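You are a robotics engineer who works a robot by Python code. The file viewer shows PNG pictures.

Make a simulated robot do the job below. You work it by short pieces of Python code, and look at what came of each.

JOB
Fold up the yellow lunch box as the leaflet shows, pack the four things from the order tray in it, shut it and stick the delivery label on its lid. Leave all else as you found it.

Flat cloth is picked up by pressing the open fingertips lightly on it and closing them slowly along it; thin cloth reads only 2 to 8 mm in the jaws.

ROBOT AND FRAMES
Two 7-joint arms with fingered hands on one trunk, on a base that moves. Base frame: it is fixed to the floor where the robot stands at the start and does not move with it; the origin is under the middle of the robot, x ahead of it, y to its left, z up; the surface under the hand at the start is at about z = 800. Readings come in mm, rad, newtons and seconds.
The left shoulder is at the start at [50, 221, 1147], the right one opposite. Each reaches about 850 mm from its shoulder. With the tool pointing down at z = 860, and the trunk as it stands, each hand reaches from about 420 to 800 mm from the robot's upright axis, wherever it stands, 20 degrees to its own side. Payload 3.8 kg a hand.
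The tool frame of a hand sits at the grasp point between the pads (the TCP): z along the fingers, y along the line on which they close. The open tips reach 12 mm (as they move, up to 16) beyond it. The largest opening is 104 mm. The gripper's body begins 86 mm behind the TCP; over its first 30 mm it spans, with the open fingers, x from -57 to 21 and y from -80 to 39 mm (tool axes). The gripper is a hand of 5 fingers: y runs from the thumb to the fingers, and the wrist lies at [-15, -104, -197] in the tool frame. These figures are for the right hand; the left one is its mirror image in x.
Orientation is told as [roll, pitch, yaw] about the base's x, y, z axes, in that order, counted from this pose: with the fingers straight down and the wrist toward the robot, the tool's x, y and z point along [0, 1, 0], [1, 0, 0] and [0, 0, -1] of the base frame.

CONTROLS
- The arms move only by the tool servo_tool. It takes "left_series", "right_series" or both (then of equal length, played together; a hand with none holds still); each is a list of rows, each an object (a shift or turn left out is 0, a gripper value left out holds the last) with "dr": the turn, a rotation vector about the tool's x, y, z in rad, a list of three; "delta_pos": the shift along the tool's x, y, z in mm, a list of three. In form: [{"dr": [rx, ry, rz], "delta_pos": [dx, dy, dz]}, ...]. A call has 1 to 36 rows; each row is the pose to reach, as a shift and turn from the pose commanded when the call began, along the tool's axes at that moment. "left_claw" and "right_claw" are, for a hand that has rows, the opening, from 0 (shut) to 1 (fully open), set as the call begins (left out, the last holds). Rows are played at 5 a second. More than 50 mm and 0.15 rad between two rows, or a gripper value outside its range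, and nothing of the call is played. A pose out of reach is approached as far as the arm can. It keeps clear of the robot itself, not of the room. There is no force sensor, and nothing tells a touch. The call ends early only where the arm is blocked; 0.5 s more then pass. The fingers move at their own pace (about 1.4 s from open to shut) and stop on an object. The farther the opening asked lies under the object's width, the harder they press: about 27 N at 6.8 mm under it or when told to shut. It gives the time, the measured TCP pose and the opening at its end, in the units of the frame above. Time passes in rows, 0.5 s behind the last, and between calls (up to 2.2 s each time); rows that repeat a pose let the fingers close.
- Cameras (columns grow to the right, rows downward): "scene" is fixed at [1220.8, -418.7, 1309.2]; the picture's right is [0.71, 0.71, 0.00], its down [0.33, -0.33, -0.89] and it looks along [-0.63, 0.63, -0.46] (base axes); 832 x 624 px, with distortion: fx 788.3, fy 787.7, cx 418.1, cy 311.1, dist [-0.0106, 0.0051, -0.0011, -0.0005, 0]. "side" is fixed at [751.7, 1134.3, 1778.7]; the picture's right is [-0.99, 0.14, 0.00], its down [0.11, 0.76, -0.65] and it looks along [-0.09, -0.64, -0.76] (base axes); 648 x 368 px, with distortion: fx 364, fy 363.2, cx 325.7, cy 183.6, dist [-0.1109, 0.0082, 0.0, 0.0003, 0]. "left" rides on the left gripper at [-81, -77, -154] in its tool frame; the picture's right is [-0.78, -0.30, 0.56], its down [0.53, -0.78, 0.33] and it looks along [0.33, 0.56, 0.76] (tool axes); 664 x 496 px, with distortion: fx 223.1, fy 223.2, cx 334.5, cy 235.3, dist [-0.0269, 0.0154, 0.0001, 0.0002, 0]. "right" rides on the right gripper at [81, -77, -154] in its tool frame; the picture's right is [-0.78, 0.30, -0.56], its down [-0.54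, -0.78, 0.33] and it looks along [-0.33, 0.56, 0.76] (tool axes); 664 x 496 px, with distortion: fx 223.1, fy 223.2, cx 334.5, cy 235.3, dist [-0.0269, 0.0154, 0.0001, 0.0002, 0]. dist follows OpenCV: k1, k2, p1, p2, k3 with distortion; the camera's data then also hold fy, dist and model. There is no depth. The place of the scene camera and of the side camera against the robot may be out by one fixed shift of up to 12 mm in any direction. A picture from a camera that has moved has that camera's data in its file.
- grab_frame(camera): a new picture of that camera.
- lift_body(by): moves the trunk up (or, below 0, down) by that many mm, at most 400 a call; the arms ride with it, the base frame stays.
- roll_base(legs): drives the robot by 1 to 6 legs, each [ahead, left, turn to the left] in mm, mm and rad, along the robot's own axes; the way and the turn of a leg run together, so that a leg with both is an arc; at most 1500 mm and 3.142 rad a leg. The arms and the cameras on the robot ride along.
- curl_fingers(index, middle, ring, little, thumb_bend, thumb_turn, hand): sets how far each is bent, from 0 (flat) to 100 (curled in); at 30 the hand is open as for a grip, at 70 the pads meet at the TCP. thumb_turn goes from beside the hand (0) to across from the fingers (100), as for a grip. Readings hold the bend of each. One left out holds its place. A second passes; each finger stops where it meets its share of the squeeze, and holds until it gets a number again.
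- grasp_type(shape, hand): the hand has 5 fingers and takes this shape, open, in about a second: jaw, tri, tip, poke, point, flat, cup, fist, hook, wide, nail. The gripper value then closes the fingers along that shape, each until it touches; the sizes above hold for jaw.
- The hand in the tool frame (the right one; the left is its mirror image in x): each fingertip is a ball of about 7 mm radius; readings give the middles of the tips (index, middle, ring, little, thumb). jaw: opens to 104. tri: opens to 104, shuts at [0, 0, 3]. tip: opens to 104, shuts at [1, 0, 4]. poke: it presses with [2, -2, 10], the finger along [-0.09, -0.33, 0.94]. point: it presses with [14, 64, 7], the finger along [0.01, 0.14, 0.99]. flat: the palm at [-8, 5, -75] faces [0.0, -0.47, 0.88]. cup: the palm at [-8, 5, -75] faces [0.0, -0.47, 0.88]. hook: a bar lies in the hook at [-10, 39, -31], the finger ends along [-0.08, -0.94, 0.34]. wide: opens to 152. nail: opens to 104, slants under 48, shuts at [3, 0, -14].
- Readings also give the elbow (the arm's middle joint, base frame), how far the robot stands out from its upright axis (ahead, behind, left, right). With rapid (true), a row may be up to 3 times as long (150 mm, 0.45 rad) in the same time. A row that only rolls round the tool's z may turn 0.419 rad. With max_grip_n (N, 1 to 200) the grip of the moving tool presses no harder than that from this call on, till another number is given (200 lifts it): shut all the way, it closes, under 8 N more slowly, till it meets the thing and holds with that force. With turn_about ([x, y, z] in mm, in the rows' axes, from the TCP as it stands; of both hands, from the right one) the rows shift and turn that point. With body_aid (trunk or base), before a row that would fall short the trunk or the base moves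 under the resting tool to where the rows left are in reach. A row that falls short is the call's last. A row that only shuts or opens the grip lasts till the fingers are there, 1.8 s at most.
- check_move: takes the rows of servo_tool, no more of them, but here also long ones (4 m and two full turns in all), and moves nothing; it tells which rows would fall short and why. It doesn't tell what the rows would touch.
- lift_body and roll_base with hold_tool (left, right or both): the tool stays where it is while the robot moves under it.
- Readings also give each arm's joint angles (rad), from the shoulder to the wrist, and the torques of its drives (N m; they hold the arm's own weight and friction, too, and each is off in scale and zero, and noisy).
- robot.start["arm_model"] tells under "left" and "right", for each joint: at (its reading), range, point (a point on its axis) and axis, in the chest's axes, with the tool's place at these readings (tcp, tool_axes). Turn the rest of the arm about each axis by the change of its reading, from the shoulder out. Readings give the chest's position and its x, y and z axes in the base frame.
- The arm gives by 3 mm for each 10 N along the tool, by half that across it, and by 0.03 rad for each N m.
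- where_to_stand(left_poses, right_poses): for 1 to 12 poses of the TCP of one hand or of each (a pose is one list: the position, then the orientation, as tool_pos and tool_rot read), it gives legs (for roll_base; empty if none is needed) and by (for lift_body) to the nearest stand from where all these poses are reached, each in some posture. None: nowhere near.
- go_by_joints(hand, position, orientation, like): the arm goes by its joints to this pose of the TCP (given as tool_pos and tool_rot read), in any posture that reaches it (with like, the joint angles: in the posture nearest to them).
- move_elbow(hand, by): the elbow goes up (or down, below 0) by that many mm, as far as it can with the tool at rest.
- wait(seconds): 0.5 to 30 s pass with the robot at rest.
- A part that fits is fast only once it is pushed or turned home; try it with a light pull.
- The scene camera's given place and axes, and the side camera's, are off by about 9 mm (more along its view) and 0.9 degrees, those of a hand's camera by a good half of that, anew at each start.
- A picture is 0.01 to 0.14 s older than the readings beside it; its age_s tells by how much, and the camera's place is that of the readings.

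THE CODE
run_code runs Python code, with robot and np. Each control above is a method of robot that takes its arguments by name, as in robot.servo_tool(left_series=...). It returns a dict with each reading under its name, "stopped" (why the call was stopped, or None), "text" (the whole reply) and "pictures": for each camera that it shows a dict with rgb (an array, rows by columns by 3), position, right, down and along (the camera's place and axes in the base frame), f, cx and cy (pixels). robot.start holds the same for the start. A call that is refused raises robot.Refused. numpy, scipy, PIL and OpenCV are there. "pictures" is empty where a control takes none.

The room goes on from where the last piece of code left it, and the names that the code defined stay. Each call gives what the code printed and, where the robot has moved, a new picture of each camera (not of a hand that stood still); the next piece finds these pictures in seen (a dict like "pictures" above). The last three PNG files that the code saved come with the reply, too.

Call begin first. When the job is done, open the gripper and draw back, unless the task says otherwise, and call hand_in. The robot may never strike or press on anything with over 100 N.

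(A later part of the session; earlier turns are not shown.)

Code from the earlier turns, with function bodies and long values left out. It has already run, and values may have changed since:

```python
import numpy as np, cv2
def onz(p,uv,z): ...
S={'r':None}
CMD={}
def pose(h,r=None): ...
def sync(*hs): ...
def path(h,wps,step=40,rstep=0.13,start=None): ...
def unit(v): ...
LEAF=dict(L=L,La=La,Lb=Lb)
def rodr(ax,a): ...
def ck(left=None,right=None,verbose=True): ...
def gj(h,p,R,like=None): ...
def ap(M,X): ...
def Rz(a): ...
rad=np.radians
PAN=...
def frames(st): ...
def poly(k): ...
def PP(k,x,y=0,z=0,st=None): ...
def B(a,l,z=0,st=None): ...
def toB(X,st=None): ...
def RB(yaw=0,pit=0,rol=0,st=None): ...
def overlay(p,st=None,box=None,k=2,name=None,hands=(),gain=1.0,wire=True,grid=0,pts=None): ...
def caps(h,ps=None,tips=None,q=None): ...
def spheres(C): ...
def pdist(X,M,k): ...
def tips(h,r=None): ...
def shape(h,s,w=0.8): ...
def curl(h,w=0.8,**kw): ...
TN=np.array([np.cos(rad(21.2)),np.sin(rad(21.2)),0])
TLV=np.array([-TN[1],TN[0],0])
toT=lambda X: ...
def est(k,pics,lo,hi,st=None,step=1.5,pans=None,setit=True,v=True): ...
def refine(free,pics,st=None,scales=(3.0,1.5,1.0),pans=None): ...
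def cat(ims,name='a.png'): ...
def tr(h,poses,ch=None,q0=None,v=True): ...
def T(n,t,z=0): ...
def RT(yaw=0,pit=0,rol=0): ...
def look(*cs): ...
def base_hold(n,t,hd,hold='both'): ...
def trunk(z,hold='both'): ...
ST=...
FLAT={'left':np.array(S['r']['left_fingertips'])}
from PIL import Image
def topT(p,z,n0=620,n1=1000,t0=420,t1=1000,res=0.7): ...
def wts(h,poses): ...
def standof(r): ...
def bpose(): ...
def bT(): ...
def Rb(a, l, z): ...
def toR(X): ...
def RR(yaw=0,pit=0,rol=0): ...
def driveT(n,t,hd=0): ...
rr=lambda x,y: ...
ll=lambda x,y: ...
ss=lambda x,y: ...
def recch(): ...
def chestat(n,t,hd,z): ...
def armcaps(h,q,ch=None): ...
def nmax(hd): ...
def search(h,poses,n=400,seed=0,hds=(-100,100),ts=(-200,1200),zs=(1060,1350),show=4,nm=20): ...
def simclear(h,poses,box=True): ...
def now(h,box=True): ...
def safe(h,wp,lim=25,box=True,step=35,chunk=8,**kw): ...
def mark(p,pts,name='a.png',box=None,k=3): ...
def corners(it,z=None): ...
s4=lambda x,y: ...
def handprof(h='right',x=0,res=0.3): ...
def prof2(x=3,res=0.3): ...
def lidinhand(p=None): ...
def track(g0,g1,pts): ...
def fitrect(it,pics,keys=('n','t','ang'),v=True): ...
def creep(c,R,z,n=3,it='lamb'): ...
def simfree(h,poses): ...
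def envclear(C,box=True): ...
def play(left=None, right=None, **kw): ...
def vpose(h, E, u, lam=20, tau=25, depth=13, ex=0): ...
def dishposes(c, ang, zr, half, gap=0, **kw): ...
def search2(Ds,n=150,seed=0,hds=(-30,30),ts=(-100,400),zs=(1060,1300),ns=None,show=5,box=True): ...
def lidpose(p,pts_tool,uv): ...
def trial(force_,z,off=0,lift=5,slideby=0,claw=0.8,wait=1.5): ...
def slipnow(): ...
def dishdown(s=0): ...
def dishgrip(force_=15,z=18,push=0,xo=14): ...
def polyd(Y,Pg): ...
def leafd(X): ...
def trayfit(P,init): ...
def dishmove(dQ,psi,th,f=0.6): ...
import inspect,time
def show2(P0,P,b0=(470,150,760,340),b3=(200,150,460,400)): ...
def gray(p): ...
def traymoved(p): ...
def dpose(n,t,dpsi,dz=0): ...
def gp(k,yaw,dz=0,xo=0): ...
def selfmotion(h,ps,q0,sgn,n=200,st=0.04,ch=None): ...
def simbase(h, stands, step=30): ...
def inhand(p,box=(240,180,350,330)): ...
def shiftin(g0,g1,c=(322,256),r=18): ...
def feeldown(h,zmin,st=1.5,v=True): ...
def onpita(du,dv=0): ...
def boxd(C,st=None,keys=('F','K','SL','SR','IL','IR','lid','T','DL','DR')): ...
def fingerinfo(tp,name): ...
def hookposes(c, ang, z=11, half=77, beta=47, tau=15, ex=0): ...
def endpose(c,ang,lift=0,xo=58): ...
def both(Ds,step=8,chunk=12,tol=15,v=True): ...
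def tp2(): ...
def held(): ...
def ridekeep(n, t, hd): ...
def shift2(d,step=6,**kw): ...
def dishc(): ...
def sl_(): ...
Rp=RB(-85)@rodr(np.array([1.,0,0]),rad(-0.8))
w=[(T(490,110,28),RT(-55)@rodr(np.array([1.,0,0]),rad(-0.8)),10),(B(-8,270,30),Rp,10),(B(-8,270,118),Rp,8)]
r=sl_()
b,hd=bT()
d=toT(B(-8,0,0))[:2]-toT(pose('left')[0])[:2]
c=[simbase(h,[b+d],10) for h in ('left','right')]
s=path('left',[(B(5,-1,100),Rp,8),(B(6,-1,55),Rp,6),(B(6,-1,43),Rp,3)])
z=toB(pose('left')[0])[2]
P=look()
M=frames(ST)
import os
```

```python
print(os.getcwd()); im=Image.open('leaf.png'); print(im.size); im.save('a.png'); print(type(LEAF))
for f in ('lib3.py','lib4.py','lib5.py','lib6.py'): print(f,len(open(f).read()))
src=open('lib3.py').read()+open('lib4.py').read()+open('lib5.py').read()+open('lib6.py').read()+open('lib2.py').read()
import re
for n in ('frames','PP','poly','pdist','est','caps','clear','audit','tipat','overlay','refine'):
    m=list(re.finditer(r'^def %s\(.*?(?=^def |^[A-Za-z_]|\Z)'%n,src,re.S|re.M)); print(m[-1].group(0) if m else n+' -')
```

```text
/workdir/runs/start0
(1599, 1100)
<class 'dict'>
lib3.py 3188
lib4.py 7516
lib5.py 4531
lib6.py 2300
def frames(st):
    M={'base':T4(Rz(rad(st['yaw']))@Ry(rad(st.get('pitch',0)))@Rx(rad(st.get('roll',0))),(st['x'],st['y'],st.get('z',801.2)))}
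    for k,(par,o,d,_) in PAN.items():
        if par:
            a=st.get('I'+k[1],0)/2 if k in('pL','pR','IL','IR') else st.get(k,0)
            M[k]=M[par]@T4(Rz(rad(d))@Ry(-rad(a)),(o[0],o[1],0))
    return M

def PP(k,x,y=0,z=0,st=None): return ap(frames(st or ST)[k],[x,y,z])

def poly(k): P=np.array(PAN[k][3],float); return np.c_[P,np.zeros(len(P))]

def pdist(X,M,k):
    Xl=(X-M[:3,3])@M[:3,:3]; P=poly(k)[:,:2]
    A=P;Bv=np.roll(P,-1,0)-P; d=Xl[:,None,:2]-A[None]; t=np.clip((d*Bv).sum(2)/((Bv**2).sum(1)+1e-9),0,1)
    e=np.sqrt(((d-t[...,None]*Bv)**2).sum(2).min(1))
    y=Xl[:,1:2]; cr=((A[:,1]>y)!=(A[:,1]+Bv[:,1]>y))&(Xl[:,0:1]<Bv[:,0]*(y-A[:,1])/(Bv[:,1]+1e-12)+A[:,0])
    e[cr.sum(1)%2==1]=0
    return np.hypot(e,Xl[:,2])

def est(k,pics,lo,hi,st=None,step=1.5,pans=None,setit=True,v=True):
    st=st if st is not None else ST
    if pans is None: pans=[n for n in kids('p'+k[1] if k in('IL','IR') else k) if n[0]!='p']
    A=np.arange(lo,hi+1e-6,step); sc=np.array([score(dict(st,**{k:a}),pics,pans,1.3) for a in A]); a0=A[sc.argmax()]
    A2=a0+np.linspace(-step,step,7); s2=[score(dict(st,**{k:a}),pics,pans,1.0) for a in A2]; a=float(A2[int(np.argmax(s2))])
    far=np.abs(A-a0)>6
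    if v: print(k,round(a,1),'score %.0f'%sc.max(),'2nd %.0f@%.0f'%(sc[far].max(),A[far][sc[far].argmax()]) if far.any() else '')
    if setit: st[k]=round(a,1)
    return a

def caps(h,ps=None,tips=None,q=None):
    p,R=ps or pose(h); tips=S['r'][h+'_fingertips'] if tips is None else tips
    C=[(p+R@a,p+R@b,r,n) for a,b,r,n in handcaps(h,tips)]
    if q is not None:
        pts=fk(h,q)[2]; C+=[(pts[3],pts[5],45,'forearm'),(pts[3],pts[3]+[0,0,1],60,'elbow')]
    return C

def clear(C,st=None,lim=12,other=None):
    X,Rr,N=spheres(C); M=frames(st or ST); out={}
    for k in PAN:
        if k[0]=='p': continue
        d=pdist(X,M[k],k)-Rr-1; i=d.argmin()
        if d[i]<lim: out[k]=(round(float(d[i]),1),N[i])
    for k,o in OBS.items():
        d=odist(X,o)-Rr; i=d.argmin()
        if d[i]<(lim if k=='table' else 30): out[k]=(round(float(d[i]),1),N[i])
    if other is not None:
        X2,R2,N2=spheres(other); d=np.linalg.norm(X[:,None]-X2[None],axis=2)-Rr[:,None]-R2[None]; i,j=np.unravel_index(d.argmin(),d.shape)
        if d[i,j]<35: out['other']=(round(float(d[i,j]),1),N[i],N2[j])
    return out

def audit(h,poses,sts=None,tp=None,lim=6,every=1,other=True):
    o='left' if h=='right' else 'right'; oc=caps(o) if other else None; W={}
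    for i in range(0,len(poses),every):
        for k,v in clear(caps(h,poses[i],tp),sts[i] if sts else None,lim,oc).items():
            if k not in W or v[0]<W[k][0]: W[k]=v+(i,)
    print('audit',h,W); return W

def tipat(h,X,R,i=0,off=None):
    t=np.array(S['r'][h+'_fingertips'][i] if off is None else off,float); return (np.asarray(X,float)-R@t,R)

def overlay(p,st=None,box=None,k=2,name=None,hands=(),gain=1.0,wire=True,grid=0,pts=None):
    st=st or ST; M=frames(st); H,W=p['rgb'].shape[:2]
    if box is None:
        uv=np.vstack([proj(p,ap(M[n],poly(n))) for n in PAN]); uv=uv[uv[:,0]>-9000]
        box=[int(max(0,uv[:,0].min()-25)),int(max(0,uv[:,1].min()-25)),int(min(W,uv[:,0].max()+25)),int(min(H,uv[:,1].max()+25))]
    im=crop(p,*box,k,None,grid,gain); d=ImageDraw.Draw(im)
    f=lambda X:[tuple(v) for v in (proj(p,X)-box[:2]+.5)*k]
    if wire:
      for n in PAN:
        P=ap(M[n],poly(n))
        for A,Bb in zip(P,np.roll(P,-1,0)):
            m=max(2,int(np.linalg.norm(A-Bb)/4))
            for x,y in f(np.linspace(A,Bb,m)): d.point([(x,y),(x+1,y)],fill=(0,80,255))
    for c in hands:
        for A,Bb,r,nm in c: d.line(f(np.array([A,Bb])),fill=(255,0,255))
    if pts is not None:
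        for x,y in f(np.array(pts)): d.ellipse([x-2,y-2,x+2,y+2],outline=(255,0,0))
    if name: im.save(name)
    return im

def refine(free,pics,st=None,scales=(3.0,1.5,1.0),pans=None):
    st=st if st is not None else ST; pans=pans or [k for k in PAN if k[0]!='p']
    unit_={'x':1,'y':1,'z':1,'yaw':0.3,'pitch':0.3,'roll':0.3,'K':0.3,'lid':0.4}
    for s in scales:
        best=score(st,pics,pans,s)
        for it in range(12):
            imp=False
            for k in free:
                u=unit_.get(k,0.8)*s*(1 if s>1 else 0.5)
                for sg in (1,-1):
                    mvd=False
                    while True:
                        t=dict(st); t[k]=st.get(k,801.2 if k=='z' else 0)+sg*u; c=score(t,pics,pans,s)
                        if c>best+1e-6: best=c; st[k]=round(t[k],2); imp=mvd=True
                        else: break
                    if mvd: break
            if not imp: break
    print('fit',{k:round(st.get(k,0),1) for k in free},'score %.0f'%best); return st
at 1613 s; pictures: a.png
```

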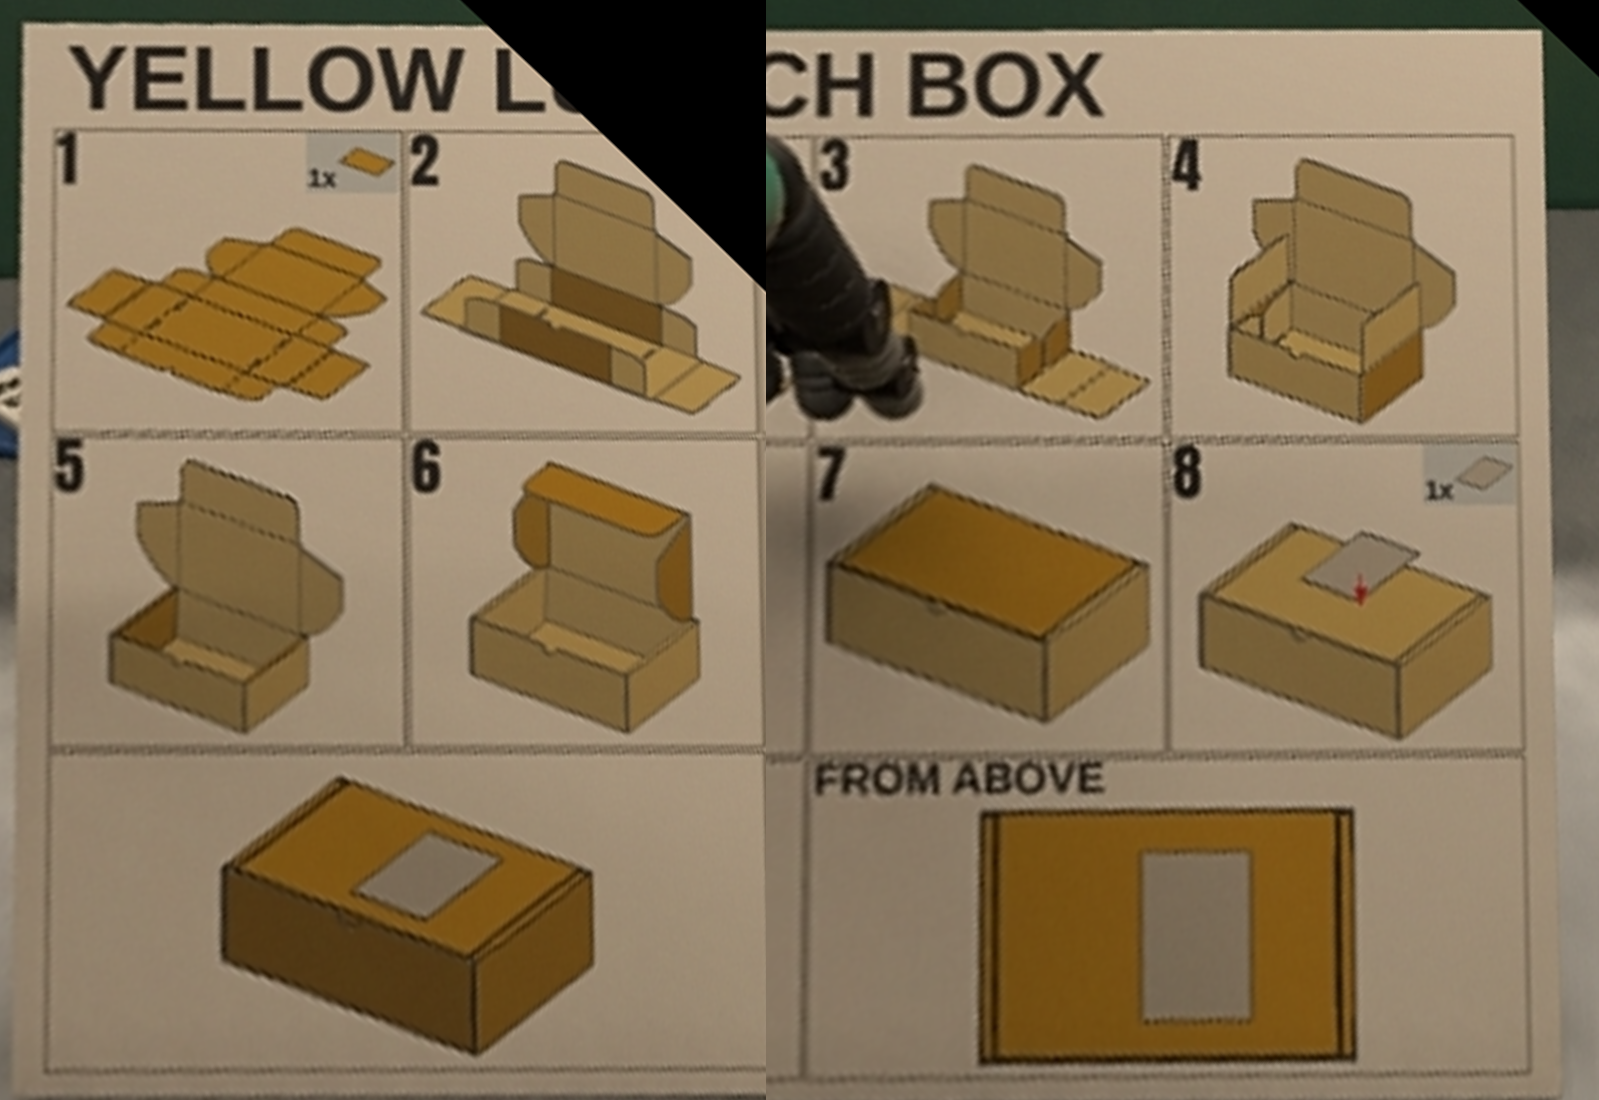

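```python
MIR=np.array([-1,1,1])
_t=np.array([[10,90.5,-18],[-11.4,76.4,-0.5],[-31.5,91.5,-18],[-54.5,75.5,-36.5],[41,57,-47.]]); TPM={'right':_t,'left':_t*MIR}
def fpose(h,X,N,F,beta=47,tp=None):
    N=unit(N); F=unit(F-N*(F@N)); b=rad(beta); zz=np.sin(b)*N+np.cos(b)*F; yy=-np.cos(b)*N+np.sin(b)*F
    R=np.array([np.cross(yy,zz),yy,zz]).T; return (X-R@(TPM[h] if tp is None else tp)[1],R)
def bv(a,l,z): return Rz(rad(ST['yaw']))@np.array([a,l,z],float)
def dustpose(h,st,d=55,x=105,pitch=35,beta=47,gap=0,follow=None):
    k='DR' if h=='right' else 'DL'; M=frames(st)[k]; X=ap(M,[d,x if h=='right' else -x,-8.4-gap])
    Mo=frames(dict(st,lid=0,**({k:follow} if follow is not None else {})))[k]
    return fpose(h,X,Mo[:3,2],-Mo[:3,0]*np.cos(rad(pitch))+np.array([0,0,-1.])*np.sin(rad(pitch)),beta)
def tuckpose(h,st,r=55,l=-50,beta=55,gap=0,roll=None,fw=0):
    M=frames(st)['T']; X=ap(M,[r,l,-8.4-gap]); Mo=frames(dict(st,T=st['T'] if roll is None else roll))['T']; sg=1 if h=='right' else -1
    return fpose(h,X,Mo[:3,2],Mo[:3,1]*sg*np.cos(rad(fw))-Mo[:3,0]*np.sin(rad(fw)),beta)
def proppose(h,st,x,l,yaw,pitch,roll,gap=0):
    # middle fingertip on the lid's inner face; the hand comes from its own side
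    sg=1 if h=='right' else -1; M=frames(st)['lid']; X=ap(M,[x,l,8.4+gap])
    F=bv(np.cos(rad(yaw))*np.cos(rad(pitch)),sg*np.sin(rad(yaw))*np.cos(rad(pitch)),-np.sin(rad(pitch))); N=unit(np.array([0,0,-1.])-F*(-F[2])); N=rodr(F,rad(roll*sg))@N
    return fpose(h,X,N,F,47)
KB=('F','K','IL','IR','SL','SR','lid','T','DL','DR')
def mind(h,ps,st,q=None,ch=None,skip=()):
    C=caps(h,ps,TPM[h])+(armcaps(h,q,ch) if q is not None else []); out=[]
    for k,v in boxd([c for c in C if c[3] not in('middle3',)],st,KB).items(): out.append((v[0]-1.2,k,v[1]))
    return min(out)
for yaw in (35,50,65):
  for pitch in (0,15):
    for roll in (0,45,90):
        ps=proppose('left',ST,122,20,yaw,pitch,roll); print(yaw,pitch,roll,(Rz(rad(-ST['yaw']))@ps[1]@np.array([0,-0.68,0.73])).round(1),[mind('left',ps,dict(ST,T=t_)) for t_ in (102,)],toB(ps[0]+ps[1]@np.array([15,-104,-197.])).round())
```

```text
35 0 0 [ 0. -0. -1.] [(-14.799999999999999, 'T', 'palm')] [-134.  175.  230.]
35 0 45 [-0.4 -0.6 -0.7] [(-13.2, 'T', 'palm')] [-127.  187.  222.]
35 0 90 [-0.6 -0.8 -0. ] [(-7.2, 'lid', 'ring3')] [-125.  189.  206.]
35 15 0 [-0.2  0.1 -1. ] [(-10.2, 'T', 'middle1')] [-123.  167.  299.]
35 15 45 [-0.6 -0.5 -0.7] [(-12.6, 'T', 'palm')] [-117.  180.  290.]
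35 15 90 [-0.6 -0.8 -0. ] [(-14.899999999999999, 'T', 'palm')] [-118.  185.  275.]
50 0 0 [ 0. -0. -1.] [(-14.899999999999999, 'T', 'palm')] [-87. 226. 230.]
50 0 45 [-0.5 -0.5 -0.7] [(-14.299999999999999, 'T', 'palm')] [-76. 235. 222.]
50 0 90 [-0.8 -0.6 -0. ] [(-9.7, 'lid', 'index2')] [-74. 237. 206.]
50 15 0 [-0.2  0.2 -1. ] [(-10.1, 'T', 'middle1')] [-78. 215. 299.]
50 15 45 [-0.7 -0.3 -0.7] [(-15.1, 'T', 'palm')] [-69. 225. 290.]
50 15 90 [-0.8 -0.6 -0. ] [(-11.399999999999999, 'T', 'palm')] [-69. 231. 275.]
65 0 0 [ 0. -0. -1.] [(-11.399999999999999, 'T', 'palm')] [-28. 263. 230.]
65 0 45 [-0.6 -0.3 -0.7] [(-13.5, 'T', 'thumb1')] [-15. 268. 222.]
65 0 90 [-0.9 -0.4  0. ] [(-10.7, 'lid', 'middle1')] [-12. 270. 206.]
65 15 0 [-0.1  0.2 -1. ] [(-10.2, 'T', 'middle1')] [-22. 249. 299.]
65 15 45 [-0.7 -0.1 -0.7] [(-10.6, 'lid', 'little1')] [-10. 257. 290.]
65 15 90 [-0.9 -0.4 -0. ] [(-13.2, 'T', 'palm')] [ -9. 262. 275.]
at 1613 s; pictures: none, as the robot has not moved
```

```python
def proppose(h,st,x,l,yaw,pitch,roll=0,gap=0):
    sg=1 if h=='right' else -1; M=frames(st)['lid']
    F=bv(np.cos(rad(yaw))*np.cos(rad(pitch)),sg*np.sin(rad(yaw))*np.cos(rad(pitch)),-np.sin(rad(pitch))); N=unit(np.array([0,0,-1.])-F*(-F[2])); N=rodr(F,rad(roll*sg))@N
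    p,R=fpose(h,ap(M,[x,l,8.4]),N,F,53,FLAT[h]); zmin=(((p+FLAT[h]@R.T)-M[:3,3])@M[:3,2]).min()
    return p+M[:3,2]*(8.4+gap-zmin),R
def mind(h,ps,st,tp,q=None,ch=None,skip=('middle3',)):
    C=caps(h,ps,tp)+(armcaps(h,q,ch) if q is not None else [])
    return min((round(v[0]-1.2,1),k,v[1]) for k,v in boxd([c for c in C if c[3] not in skip],st,KB).items())
def hh(CA,CB):
    X,Ra,Na=spheres(CA); Y,Rb_,Nb=spheres(CB); d=np.linalg.norm(X[:,None]-Y[None],axis=2)-Ra[:,None]-Rb_[None]; i,j=np.unravel_index(d.argmin(),d.shape); return round(float(d[i,j])),Na[i],Nb[j]
for yaw in (25,40,55):
    ps=proppose('left',ST,132,30,yaw,-10); print(yaw,mind('left',ps,dict(ST,T=102),FLAT['left'],skip=('middle3','ring3')),toB(ps[0]+ps[1]@np.array([15,-104,-197.])).round())
TS=[dict(ST,T=t_) for t_ in range(0,103,17)]
for fw in (0,20):
 for beta in (50,62):
    PS=[tuckpose('right',st,68,-55,beta,roll=st['T']*0.7+15,fw=fw) for st in TS]
    print(fw,beta,[mind('right',p_,st,TPM['right']) for p_,st in zip(PS,TS)],toB(PS[0][0]+PS[0][1]@np.array([-15,-104,-197.])).round(),toB(PS[-1][0]+PS[-1][1]@np.array([-15,-104,-197.])).round())
    for nb,z in ((0,1250),(50,1250),(50,1320)):
        ch=chestat(nb,-230,0,z)
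        for q0 in ([1.0,0.7,-0.6,1.7,0.8,-1.2,0.5],[1.0,0.7,-0.6,1.2,-0.8,-1.2,2.3]):
            W,M,Q=tr('right',PS,ch,q0,v=False); print('   ',nb,z,round(W),round(M,2),Q[0].round(1),Q[-1].round(1))
```

```text
25 (11.2, 'T', 'ring1') [-166.  149.  188.]
40 (4.8, 'lid', 'little3') [-133.  209.  188.]
55 (0.0, 'lid', 'little3') [-89. 257. 188.]
0 50 [(9.7, 'T', 'middle2'), (9.9, 'T', 'middle2'), (10.1, 'T', 'middle2'), (10.1, 'T', 'middle2'), (10.1, 'T', 'middle2'), (9.9, 'T', 'middle2'), (9.7, 'T', 'middle2')] [ 135. -320.  324.] [  29. -320.  281.]
    0 1250 0 0.32 [ 1.   0.3 -0.4  0.8  2.  -1.7 -0.1] [ 0.5  0.5 -0.3  1.5  1.9 -1.4 -1.2]
    0 1250 0 0.35 [ 1.5  0.5 -1.7  0.8  0.   1.5  2.7] [ 1.2  0.9 -1.4  1.5 -0.4  1.   1.5]
    50 1250 0 0.42 [ 0.8  0.4 -0.4  1.2  2.1 -1.6  0. ] [ 0.4  0.5 -0.3  1.7  1.9 -1.3 -1.1]
    50 1250 0 0.2 [ 1.2  0.7 -1.3  1.2 -0.3  1.3  2.8] [ 1.1  1.  -1.4  1.7 -0.4  0.9  1.5]
    50 1320 0 0.38 [ 0.8  0.4 -0.4  1.   2.1 -1.6 -0.2] [ 0.3  0.5 -0.3  1.5  1.8 -1.3 -1.3]
    50 1320 0 0.35 [ 1.1  0.6 -1.4  1.  -0.3  1.4  2.6] [ 0.9  0.9 -1.3  1.5 -0.4  0.9  1.4]
0 62 [(11.4, 'T', 'middle2'), (11.6, 'T', 'middle2'), (11.8, 'T', 'middle2'), (11.9, 'T', 'middle2'), (11.8, 'T', 'middle2'), (11.6, 'T', 'middle2'), (11.4, 'T', 'middle2')] [ 188. -307.  337.] [  33. -307.  335.]
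    0 1250 147 0.04 [ 1.4  0.1 -0.5  0.1  1.9 -2.  -0.4] [ 1.3  0.1 -0.4  0.1  1.6 -1.8 -1.7]
    0 1250 25 0.2 [ 1.5  0.3 -1.9  0.4  0.2  1.8  2.6] [ 1.4  0.9 -1.5  1.5 -0.6  0.9  1.8]
    50 1250 0 0.17 [ 1.1  0.3 -0.5  0.8  2.1 -1.8 -0.1] [ 0.5  0.7 -0.5  1.8  1.8 -1.3 -1. ]
    50 1250 0 0.26 [ 1.4  0.5 -1.5  0.8 -0.2  1.6  2.7] [ 1.3  1.1 -1.5  1.8 -0.6  0.9  1.8]
    50 1320 0 0.09 [ 1.1  0.2 -0.6  0.4  2.  -1.9 -0.4] [ 0.5  0.6 -0.5  1.6  1.8 -1.3 -1.2]
    50 1320 0 0.19 [ 1.3  0.3 -1.5  0.4 -0.3  1.8  2.6] [ 1.1  1.  -1.4  1.6 -0.6  0.9  1.7]
20 50 [(8.9, 'T', 'middle2'), (9.4, 'T', 'middle2'), (9.8, 'T', 'middle2'), (10.1, 'T', 'middle2'), (10.4, 'T', 'middle2'), (10.5, 'T', 'middle2'), (10.6, 'T', 'middle2')] [ 113. -305.  412.] [ -62. -305.  288.]
    0 1250 0 0.42 [ 1.1  0.4 -0.5  1.1  1.9 -1.6  0.2] [ 0.3  0.6 -0.3  1.9  1.7 -1.  -0.9]
    0 1250 0 0.54 [ 1.2  0.5 -0.8  1.1  2.1 -1.5  0.1] [ 0.3  0.6 -0.3  1.9  1.7 -0.9 -0.9]
    50 1250 0 0.43 [ 0.9  0.5 -0.5  1.4  1.9 -1.5  0.3] [ 0.1  0.7 -0.2  2.1  1.6 -0.9 -0.9]
    50 1250 0 0.43 [ 1.   0.7 -0.7  1.4  2.1 -1.4  0.3] [ 0.1  0.7 -0.2  2.1  1.7 -0.9 -0.9]
    50 1320 0 0.51 [ 0.8  0.5 -0.5  1.3  1.9 -1.5  0.1] [ 0.   0.6 -0.2  1.9  1.7 -0.9 -1.1]
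    50 1320 0 0.59 [ 0.9  0.6 -0.8  1.3  2.1 -1.4  0.1] [ 0.   0.6 -0.3  1.9  1.7 -0.9 -1.1]
20 62 [(10.8, 'T', 'middle2'), (11.2, 'T', 'middle2'), (11.6, 'T', 'middle2'), (11.9, 'T', 'middle2'), (12.0, 'T', 'middle2'), (12.1, 'T', 'middle2'), (12.0, 'T', 'middle2')] [ 167. -293.  420.] [ -53. -293.  342.]
    0 1250 0 0.16 [ 1.3  0.3 -0.7  0.6  1.9 -1.8 -0. ] [ 0.5  0.8 -0.5  1.9  1.6 -0.9 -0.6]
    0 1250 0 0.22 [ 1.4  0.3 -0.9  0.6  2.1 -1.8 -0. ] [ 0.5  0.8 -0.6  1.9  1.6 -0.9 -0.6]
    50 1250 0 0.27 [ 1.1  0.4 -0.6  1.1  2.  -1.7  0.2] [ 0.3  0.9 -0.4  2.1  1.6 -0.9 -0.6]
    50 1250 0 0.34 [ 1.2  0.5 -0.8  1.1  2.1 -1.7  0.1] [ 0.4  1.  -0.5  2.1  1.6 -0.8 -0.6]
    50 1320 0 0.28 [ 1.   0.4 -0.7  0.9  1.9 -1.7  0. ] [ 0.2  0.8 -0.5  2.   1.6 -0.8 -0.8]
    50 1320 0 0.36 [ 1.1  0.5 -0.9  0.9  2.1 -1.6 -0. ] [ 0.3  0.9 -0.5  2.   1.6 -0.8 -0.8]
at 1613 s; pictures: none, as the robot has not moved
```

```python
QS=[1.0,0.7,-0.6,1.7,0.8,-1.2,0.0]
def plancheck(hp,PS,sts,hf,pf,st_,q0=QS,qf0=QS,tpf=None):
    ch=chestat(*st_); W,M,Q=tr(hp,PS,ch,q0,v=False); Wf,Mf,Qf=tr(hf,[pf],ch,qf0,v=False)
    CF=caps(hf,pf,FLAT[hf])+armcaps(hf,Qf[0],ch)[2:]
    print(st_,'push',round(W),round(M,2),Q[0].round(1).tolist(),Q[-1].round(1).tolist(),min(mind(hp,p_,s_,TPM[hp],q,ch) for p_,s_,q in zip(PS,sts,Q)))
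    print('     prop',round(Wf),round(Mf,2),Qf[0].round(1).tolist(),min(mind(hf,pf,s_,FLAT[hf],Qf[0],ch,skip=('middle3','ring3')) for s_ in sts),'hands',min(hh(caps(hp,p_,TPM[hp])+armcaps(hp,q,ch)[2:],CF) for p_,q in zip(PS,Q)),'env',min((v[0],k,v[1]) for k,v in envclear(CF+sum([armcaps(hp,q,ch) for q in Q],[]),False).items()))
PS=[tuckpose('right',st,68,-55,50,roll=st['T']*0.7+15,fw=15) for st in TS]
for st_ in ((10,-230,0,1260),(-10,-230,0,1200),(10,-290,0,1260)):
    plancheck('right',PS,TS,'left',proppose('left',ST,132,30,32,-10),st_)
S1=dict(ST,T=70); DS=[dict(S1,DR=d_) for d_ in range(0,97,16)]
for pitch in (25,40):
    PS=[dustpose('right',st,62,100,pitch,47,follow=st['DR']*0.75+20) for st in DS]
    for st_ in ((10,-230,0,1260),(-30,-230,0,1230),(10,-290,0,1260)):
        plancheck('right',PS,DS,'left',proppose('left',ST,85,-70,32,0),st_)
    print(toB(PS[0][0]+PS[0][1]@np.array([-15,-104,-197.])).round(),toB(PS[-1][0]+PS[-1][1]@np.array([-15,-104,-197.])).round())
```

```text
(10, -230, 0, 1260) push 0 0.41 [1.0, 0.4, -0.5, 1.1, 1.9, -1.6, 0.1] [0.3, 0.5, -0.2, 1.8, 1.7, -1.1, -1.0] (9.1, 'T', 'middle2')
     prop 0 0.59 [0.0, 0.7, -0.5, 1.9, 0.3, -0.1, 0.2] (9.3, 'lid', 'little3') hands (69, 'middle3', 'thumb3') env (128, 'table', 'wristj')
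(-10, -230, 0, 1200) push 0 0.37 [1.1, 0.4, -0.4, 1.1, 1.9, -1.6, 0.2] [0.4, 0.6, -0.3, 1.9, 1.7, -1.1, -0.8] (9.1, 'T', 'middle2')
     prop 0 0.45 [0.1, 0.7, -0.5, 2.1, 0.4, -0.2, 0.3] (9.3, 'lid', 'little3') hands (69, 'middle3', 'thumb3') env (128, 'table', 'wristj')
(10, -290, 0, 1260) push 0 0.49 [1.0, 0.3, -0.5, 1.1, 1.8, -1.5, 0.2] [0.3, 0.5, -0.4, 1.8, 1.6, -1.0, -0.9] (9.1, 'T', 'middle2')
     prop 0 0.61 [0.0, 0.9, -0.5, 1.9, 0.6, 0.1, 0.1] (9.3, 'lid', 'little3') hands (69, 'middle3', 'thumb3') env (128, 'table', 'wristj')
(10, -230, 0, 1260) push 0 0.14 [0.5, 0.6, -0.3, 1.4, 1.8, -1.4, 0.4] [-0.2, 0.0, -0.5, 2.3, -0.4, -1.0, 2.0] (5.9, 'DR', 'middle2')
     prop 0 0.62 [0.1, 0.5, -0.7, 1.9, 0.0, -0.4, 0.4] (10.1, 'lid', 'little3') hands (33, 'middle3', 'thumb3') env (130, 'table', 'wristj')
(-30, -230, 0, 1230) push 0 0.19 [0.7, 0.6, -0.3, 1.2, 1.7, -1.5, 0.4] [0.0, 0.1, -0.5, 2.3, -0.3, -1.2, 2.0] (5.9, 'DR', 'middle2')
     prop 0 0.64 [0.3, 0.5, -0.7, 1.9, 0.1, -0.4, 0.4] (10.1, 'lid', 'little3') hands (33, 'middle3', 'thumb3') env (130, 'table', 'wristj')
(10, -290, 0, 1260) push 0 0.21 [0.5, 0.5, -0.3, 1.5, 1.7, -1.3, 0.5] [-0.1, -0.0, -0.7, 2.2, -0.6, -1.1, 2.1] (5.9, 'DR', 'middle2')
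     prop 0 0.58 [0.1, 0.6, -0.6, 1.9, 0.2, -0.3, 0.3] (10.1, 'lid', 'little3') hands (33, 'middle3', 'thumb3') env (130, 'table', 'wristj')
[  38. -414.  298.] [-213. -131.  304.]
(10, -230, 0, 1260) push 0 0.17 [0.7, 0.7, -0.4, 1.4, 1.6, -1.5, 0.6] [0.2, 0.2, -0.6, 2.3, -0.1, -1.5, 2.2] (6.4, 'DR', 'middle2')
     prop 0 0.62 [0.1, 0.5, -0.7, 1.9, 0.0, -0.4, 0.4] (10.1, 'lid', 'little3') hands (33, 'middle3', 'thumb3') env (130, 'table', 'wristj')
(-30, -230, 0, 1230) push 0 0.25 [0.9, 0.6, -0.4, 1.3, 1.6, -1.5, 0.6] [0.4, 0.3, -0.6, 2.2, 0.0, -1.6, 2.2] (6.4, 'DR', 'middle2')
     prop 0 0.64 [0.3, 0.5, -0.7, 1.9, 0.1, -0.4, 0.4] (10.1, 'lid', 'little3') hands (33, 'middle3', 'thumb3') env (130, 'table', 'wristj')
(10, -290, 0, 1260) push 0 0.24 [0.7, 0.6, -0.4, 1.5, 1.5, -1.4, 0.7] [0.2, 0.0, -0.7, 2.2, -0.3, -1.5, 2.2] (6.4, 'DR', 'middle2')
     prop 0 0.58 [0.1, 0.6, -0.6, 1.9, 0.2, -0.3, 0.3] (10.1, 'lid', 'little3') hands (33, 'middle3', 'thumb3') env (130, 'table', 'wristj')
[  52. -380.  356.] [-177. -132.  361.]
at 1613 s; pictures: none, as the robot has not moved
```

```python
driveT(-270,-290,0); sync(); trunk(1260,hold=None)
tg=(Rb(450,-260,1130),RR(45)); W,M,Q=tr('right',[tg],None,[0.6,1.1,-0.35,2.1,1.4,-1.3,0]); gj('right',*tg,like=Q[0])
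shape('left','flat'); shape('right','flat'); curl('right',index=5,middle=20,ring=5,little=0)
print(np.array(S['r']['left_fingertips']))
b,hd=bT(); goal=np.array([5,-270.]); off=-(TN*(goal[0]-b[0])+TLV*(goal[1]-b[1]))
pf=proppose('left',ST,132,30,32,-10); PS=[tuckpose('right',st,68,-55,50,roll=st['T']*0.7+15,fw=15) for st in TS]
safe('left',[(pf[0]+bv(-70,0,0)+off,pf[1])],lim=40); print(S['r']['left_joint angles'])
safe('right',[(PS[0][0]+bv(-30,-150,70)+off,PS[0][1])],lim=40); print(S['r']['right_joint angles'])
print([simbase(h,[goal],10) for h in ('left','right')])
P=look()
```

```text
base [-145.2, -365.0, 0.372]
(array([-267.4, -287.8]), np.float64(0.11402997886662547)) None
chest [-161.9, -372.3, 1260.0] 
right err 0.0 margin 0.54 elbow z 1187 [0.8, 1.2, -0.4, 2.0, 1.6, -1.4, -0.2] [0.8, 1.2, -0.4, 2.0, 1.6, -1.4, -0.2]
right [369.5, -443.6, 1130.1] [0.773, 1.168, -0.389, 1.979, 1.543, -1.393, -0.171] 
right [5.0, 20.0, 5.0, 0.0, 73.0, 6.0] [[10.5, 90.3, -18.8], [-10.6, 76.0, -0.1], [-32.1, 92.1, -18.4], [-54.5, 75.8, -37.2], [41.2, 55.6, -46.5]]
[[-12.2  96.3 -26.1]
 [ 11.4 105.7 -18.5]
 [ 33.   97.9 -24.2]
 [ 53.7  71.9 -32.6]
 [-41.   57.1 -46.9]]
left T [ 160.2 -156.3  931.7] elbow [-333.5   25.4  994.9] {'leaf': (537, 'wristj'), 'table': (287, 'palm'), 'wall': (842, 'ring3'), 'printer': (670, 'ring3'), 'box': (211, 'little3')}
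[-0.391, 0.325, -0.014, 2.096, 1.492, -0.456, -1.213]
right T [ 213.1 -468.6 1202.7] elbow [ -33.1 -681.1 1148.7] {'leaf': (822, 'ring3'), 'table': (384, 'palm'), 'wall': (731, 'wristj'), 'printer': (628, 'little3'), 'box': (289, 'little3')}
[1.019, 0.66, -0.426, 1.185, 2.105, -1.737, 0.195]
[{'leaf': (363, 'wristj'), 'table': (152, 'wristj'), 'wall': (569, 'ring3'), 'printer': (416, 'middle3'), 'box': (71, 'ring3')}, {'leaf': (756, 'middle3'), 'table': (301, 'elbow'), 'wall': (458, 'wristj'), 'printer': (403, 'little3'), 'box': (108, 'ring3')}]
at 1634 s; pictures: scene, right, left, side
```

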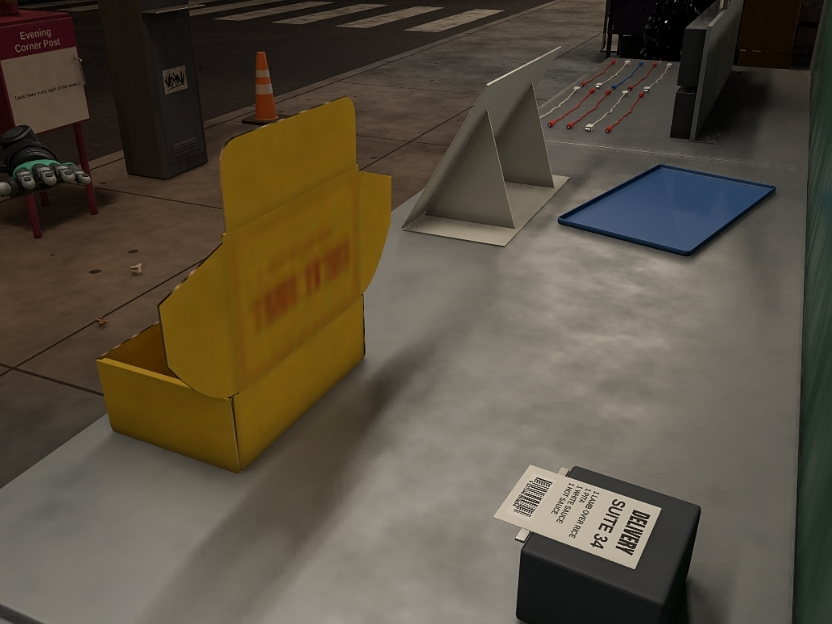

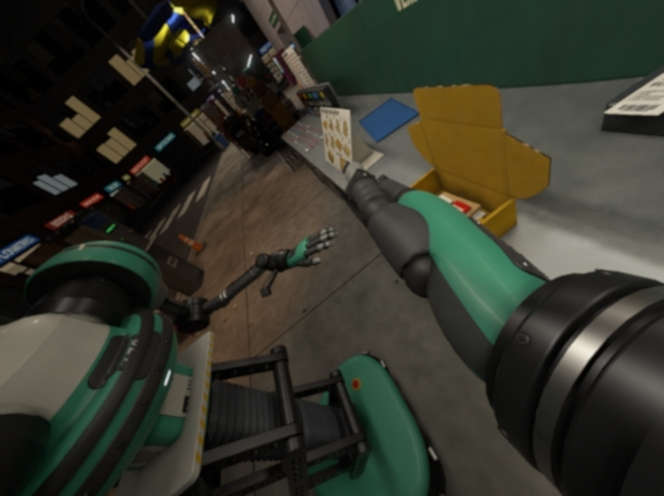

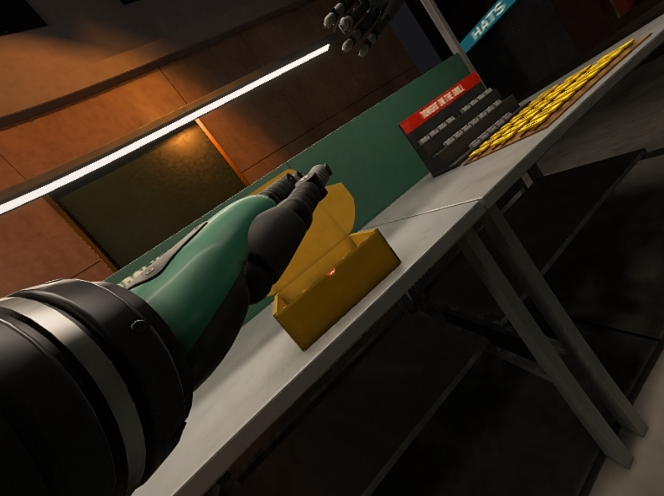

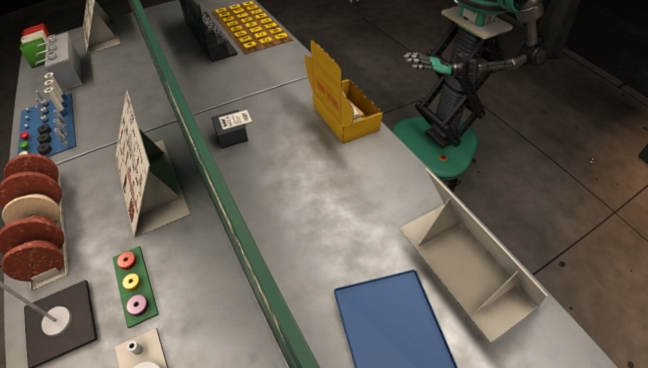

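```python
print(toT(onz(P[2],(433,177),800)),toT(onz(P[1],(212,60),800)),toT(onz(P[1],(235,50),800)),toT(onz(P[1],(245,52),800)))
driveT(*goal,0); sync(); now('left'); now('right')
P=look(); refine(['x','y','yaw','K','lid','T'],[P[0],P[1],P[3]],scales=(1.5,1.0))
pf=proppose('left',ST,132,30,32,-10); PS=[tuckpose('right',st,68,-55,50,roll=st['T']*0.7+15,fw=15) for st in TS]
safe('left',[(pf[0]+bv(-15,0,0),pf[1])],lim=12)
safe('right',[(PS[0][0]+bv(25,-120,50),PS[0][1]),(PS[0][0]+bv(18,0,0),PS[0][1])],lim=12)
print(toB(tips('left')),toB(tips('right')))
P=look(); cat([overlay(P[0],ST,[60,0,420,480],1.8),overlay(P[1],ST,[270,0,450,160],5)])
```

```text
[[ 878.  -951.1  800. ]] [[ 820.2 -928.3  800. ]] [[ 684.4 -959.1  800. ]] [[ 646.3 -910.8  800. ]]
base [102.1, -250.5, 0.371]
(array([   4.6, -270.5]), np.float64(0.05673419935354218)) None
left T [ 431.6 -138.8  931. ] elbow [-63.3  42.3 996.6] {'leaf': (362, 'wristj'), 'table': (150, 'wristj'), 'wall': (570, 'ring3'), 'printer': (417, 'middle3'), 'box': (72, 'ring3')}
right T [ 484.1 -450.  1201.7] elbow [ 237.2 -660.3 1148.5] {'leaf': (755, 'middle3'), 'table': (300, 'elbow'), 'wall': (458, 'wristj'), 'printer': (403, 'little3'), 'box': (107, 'ring3')}
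fit {'x': 514.4, 'y': -5.4, 'yaw': 19.6, 'K': 88.3, 'lid': 0.4, 'T': -0.8} score 359
left T [ 485.6 -138.8  930. ] elbow [-10.1  41.9 981.5] {'leaf': (342, 'wristj'), 'table': (132, 'wristj'), 'wall': (516, 'ring3'), 'printer': (368, 'middle3'), 'box': (17, 'ring3')}
right T [ 537.7 -305.  1132.8] elbow [ 284.2 -568.3 1138.7] {'leaf': (602, 'middle3'), 'table': (280, 'elbow'), 'wall': (404, 'wristj'), 'printer': (314, 'little3'), 'box': (17, 'middle3')}
[[ 39.1  17.4 218.5]
 [ 61.8  31.1 220.1]
 [ 65.1  54.4 218.2]
 [ 55.8  84.6 204.8]
 [-11.8  15.2 204.1]] [[135.4 -55.3 345.8]
 [117.5 -59.5 320.1]
 [146.1 -64.8 305.6]
 [155.8 -94.4 291.2]
 [124.  -90.1 385.4]]
at 1640 s; pictures: scene, right, left, side, a.png
```

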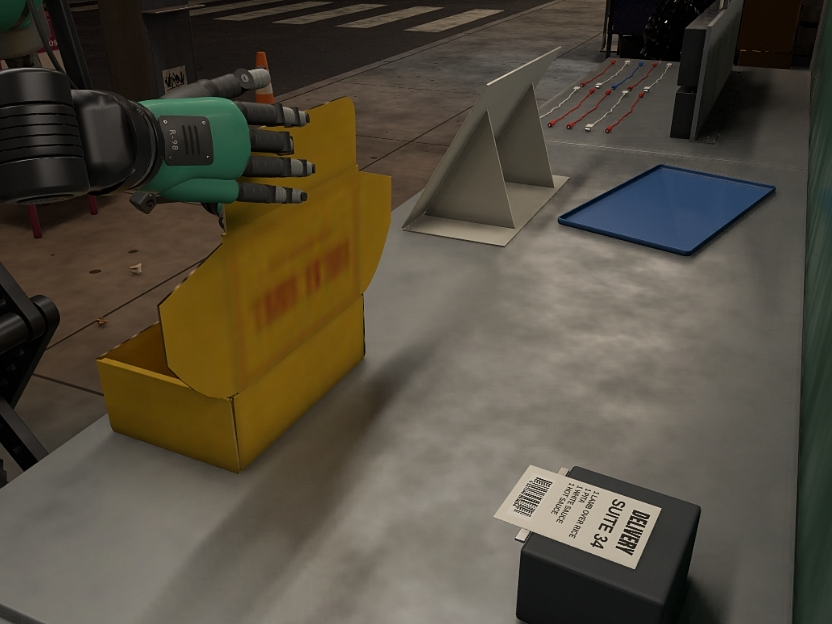

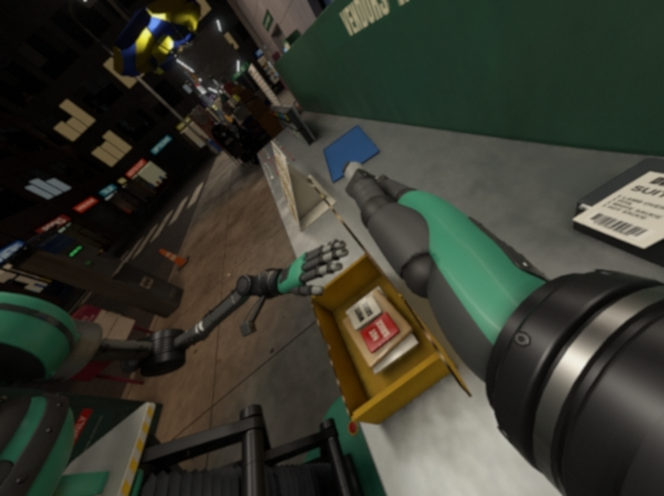

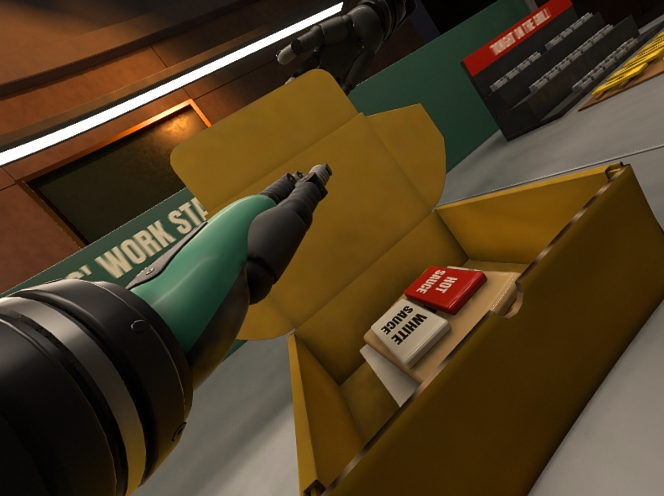

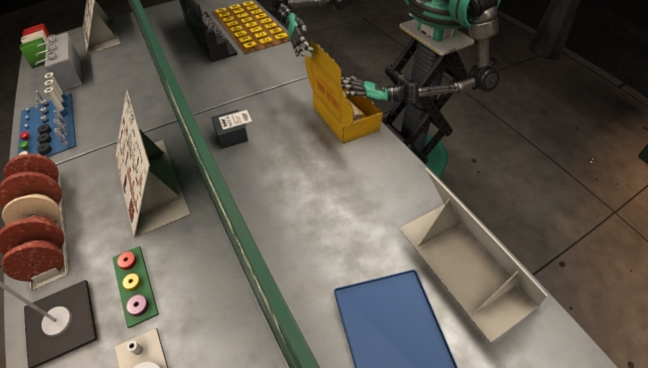

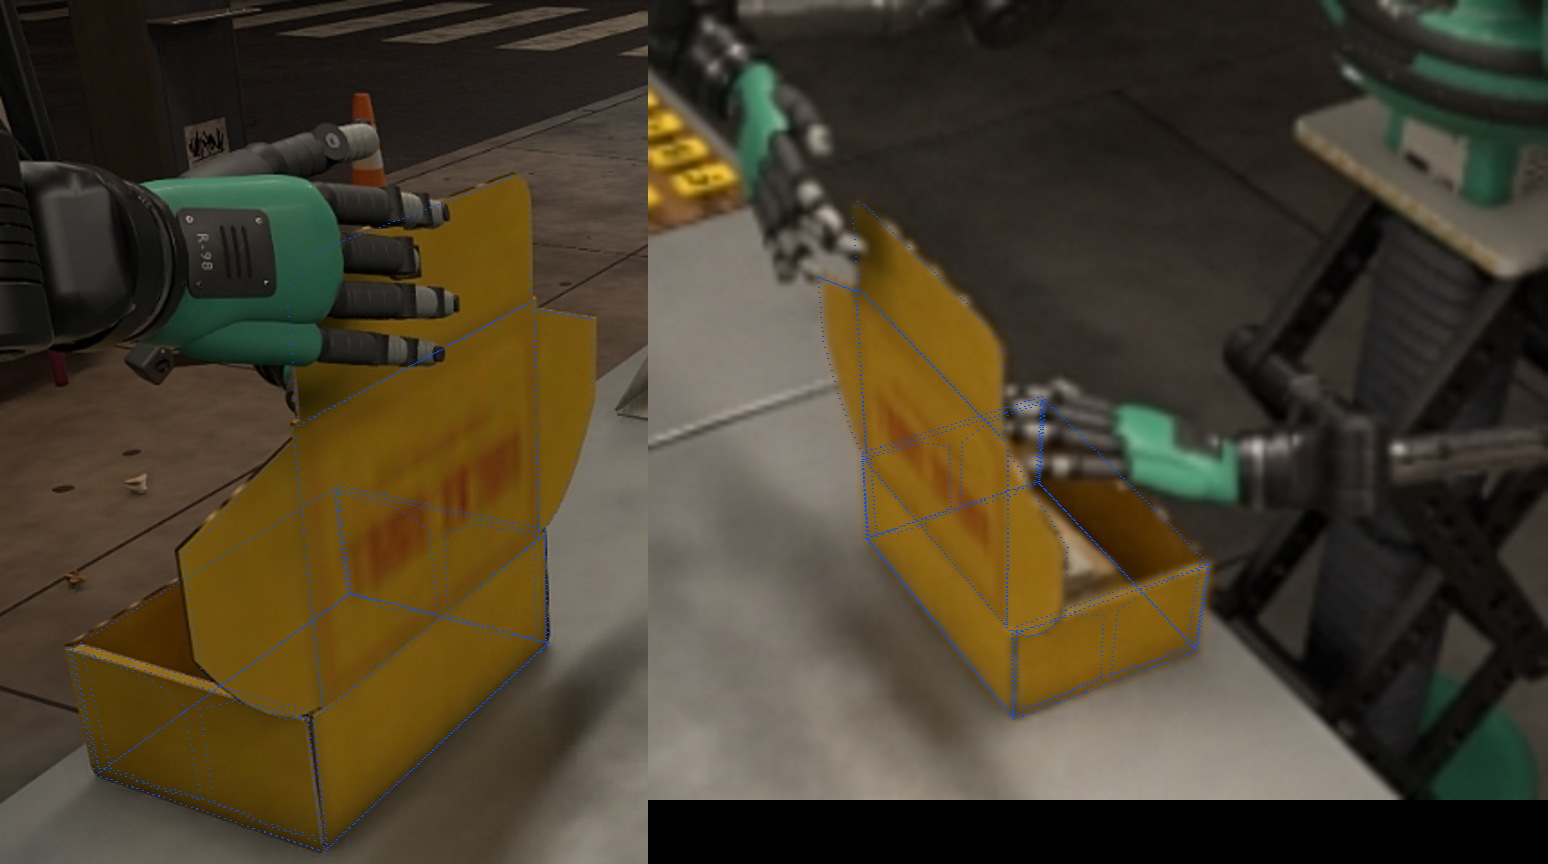

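```python
pf=proppose('left',ST,133,-20,32,-10)
def TP_(t_,gap=0): return tuckpose('right',dict(ST,T=t_,lid=0.4),68,2,50,gap=gap,roll=t_*0.7+15,fw=15)
PS=[TP_(t_) for t_ in range(0,101,5)]
print(simclear('right',PS,False),min(mind('right',p_,dict(ST,T=t_),TPM['right']) for p_,t_ in zip(PS,range(0,101,5))),min(hh(caps('right',p_,TPM['right']),caps('left',pf,FLAT['left'])) for p_ in PS))
play(left=path('left',[(pf[0]+bv(-15,0,0),pf[1],15),(pf[0]+bv(1,0,0),pf[1],4)]),quiet=True)
play(right=path('right',[TP_(0,15)+(15,),TP_(0,2)+(5,)]),quiet=True)
assert ck(right=PS)
play(right=[TP_(t_) for t_ in np.arange(0,51,3.5)],quiet=True,tol=14)
P=look(); ST['T']=48; refine(['x','y','yaw','lid','T'],[P[0],P[1],P[2]],scales=(3,1.5,1.0)); print(toB(tips('left'))[1:3],toB(tips('right'))[1])
cat([overlay(P[0],ST,[60,0,420,480],1.8),overlay(P[2],ST,[130,30,560,450],2)])
```

```text
(np.float64(0.0), {'leaf': (537, 'index3'), 'table': (222, 'fore'), 'wall': (417, 'wristj'), 'printer': (328, 'little3')}) (9.1, 'T', 'middle2') (20, 'middle3', 'middle1')
fit {'x': 533.4, 'y': 3.6, 'yaw': 16.3, 'lid': 12.0, 'T': 22.0} score 478
[[ 55.9 -18.3 220.6]
 [ 58.1   4.  216.6]] [ 26.1   1.6 309.3]
at 1647 s; pictures: scene, right, left, side, a.png
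```

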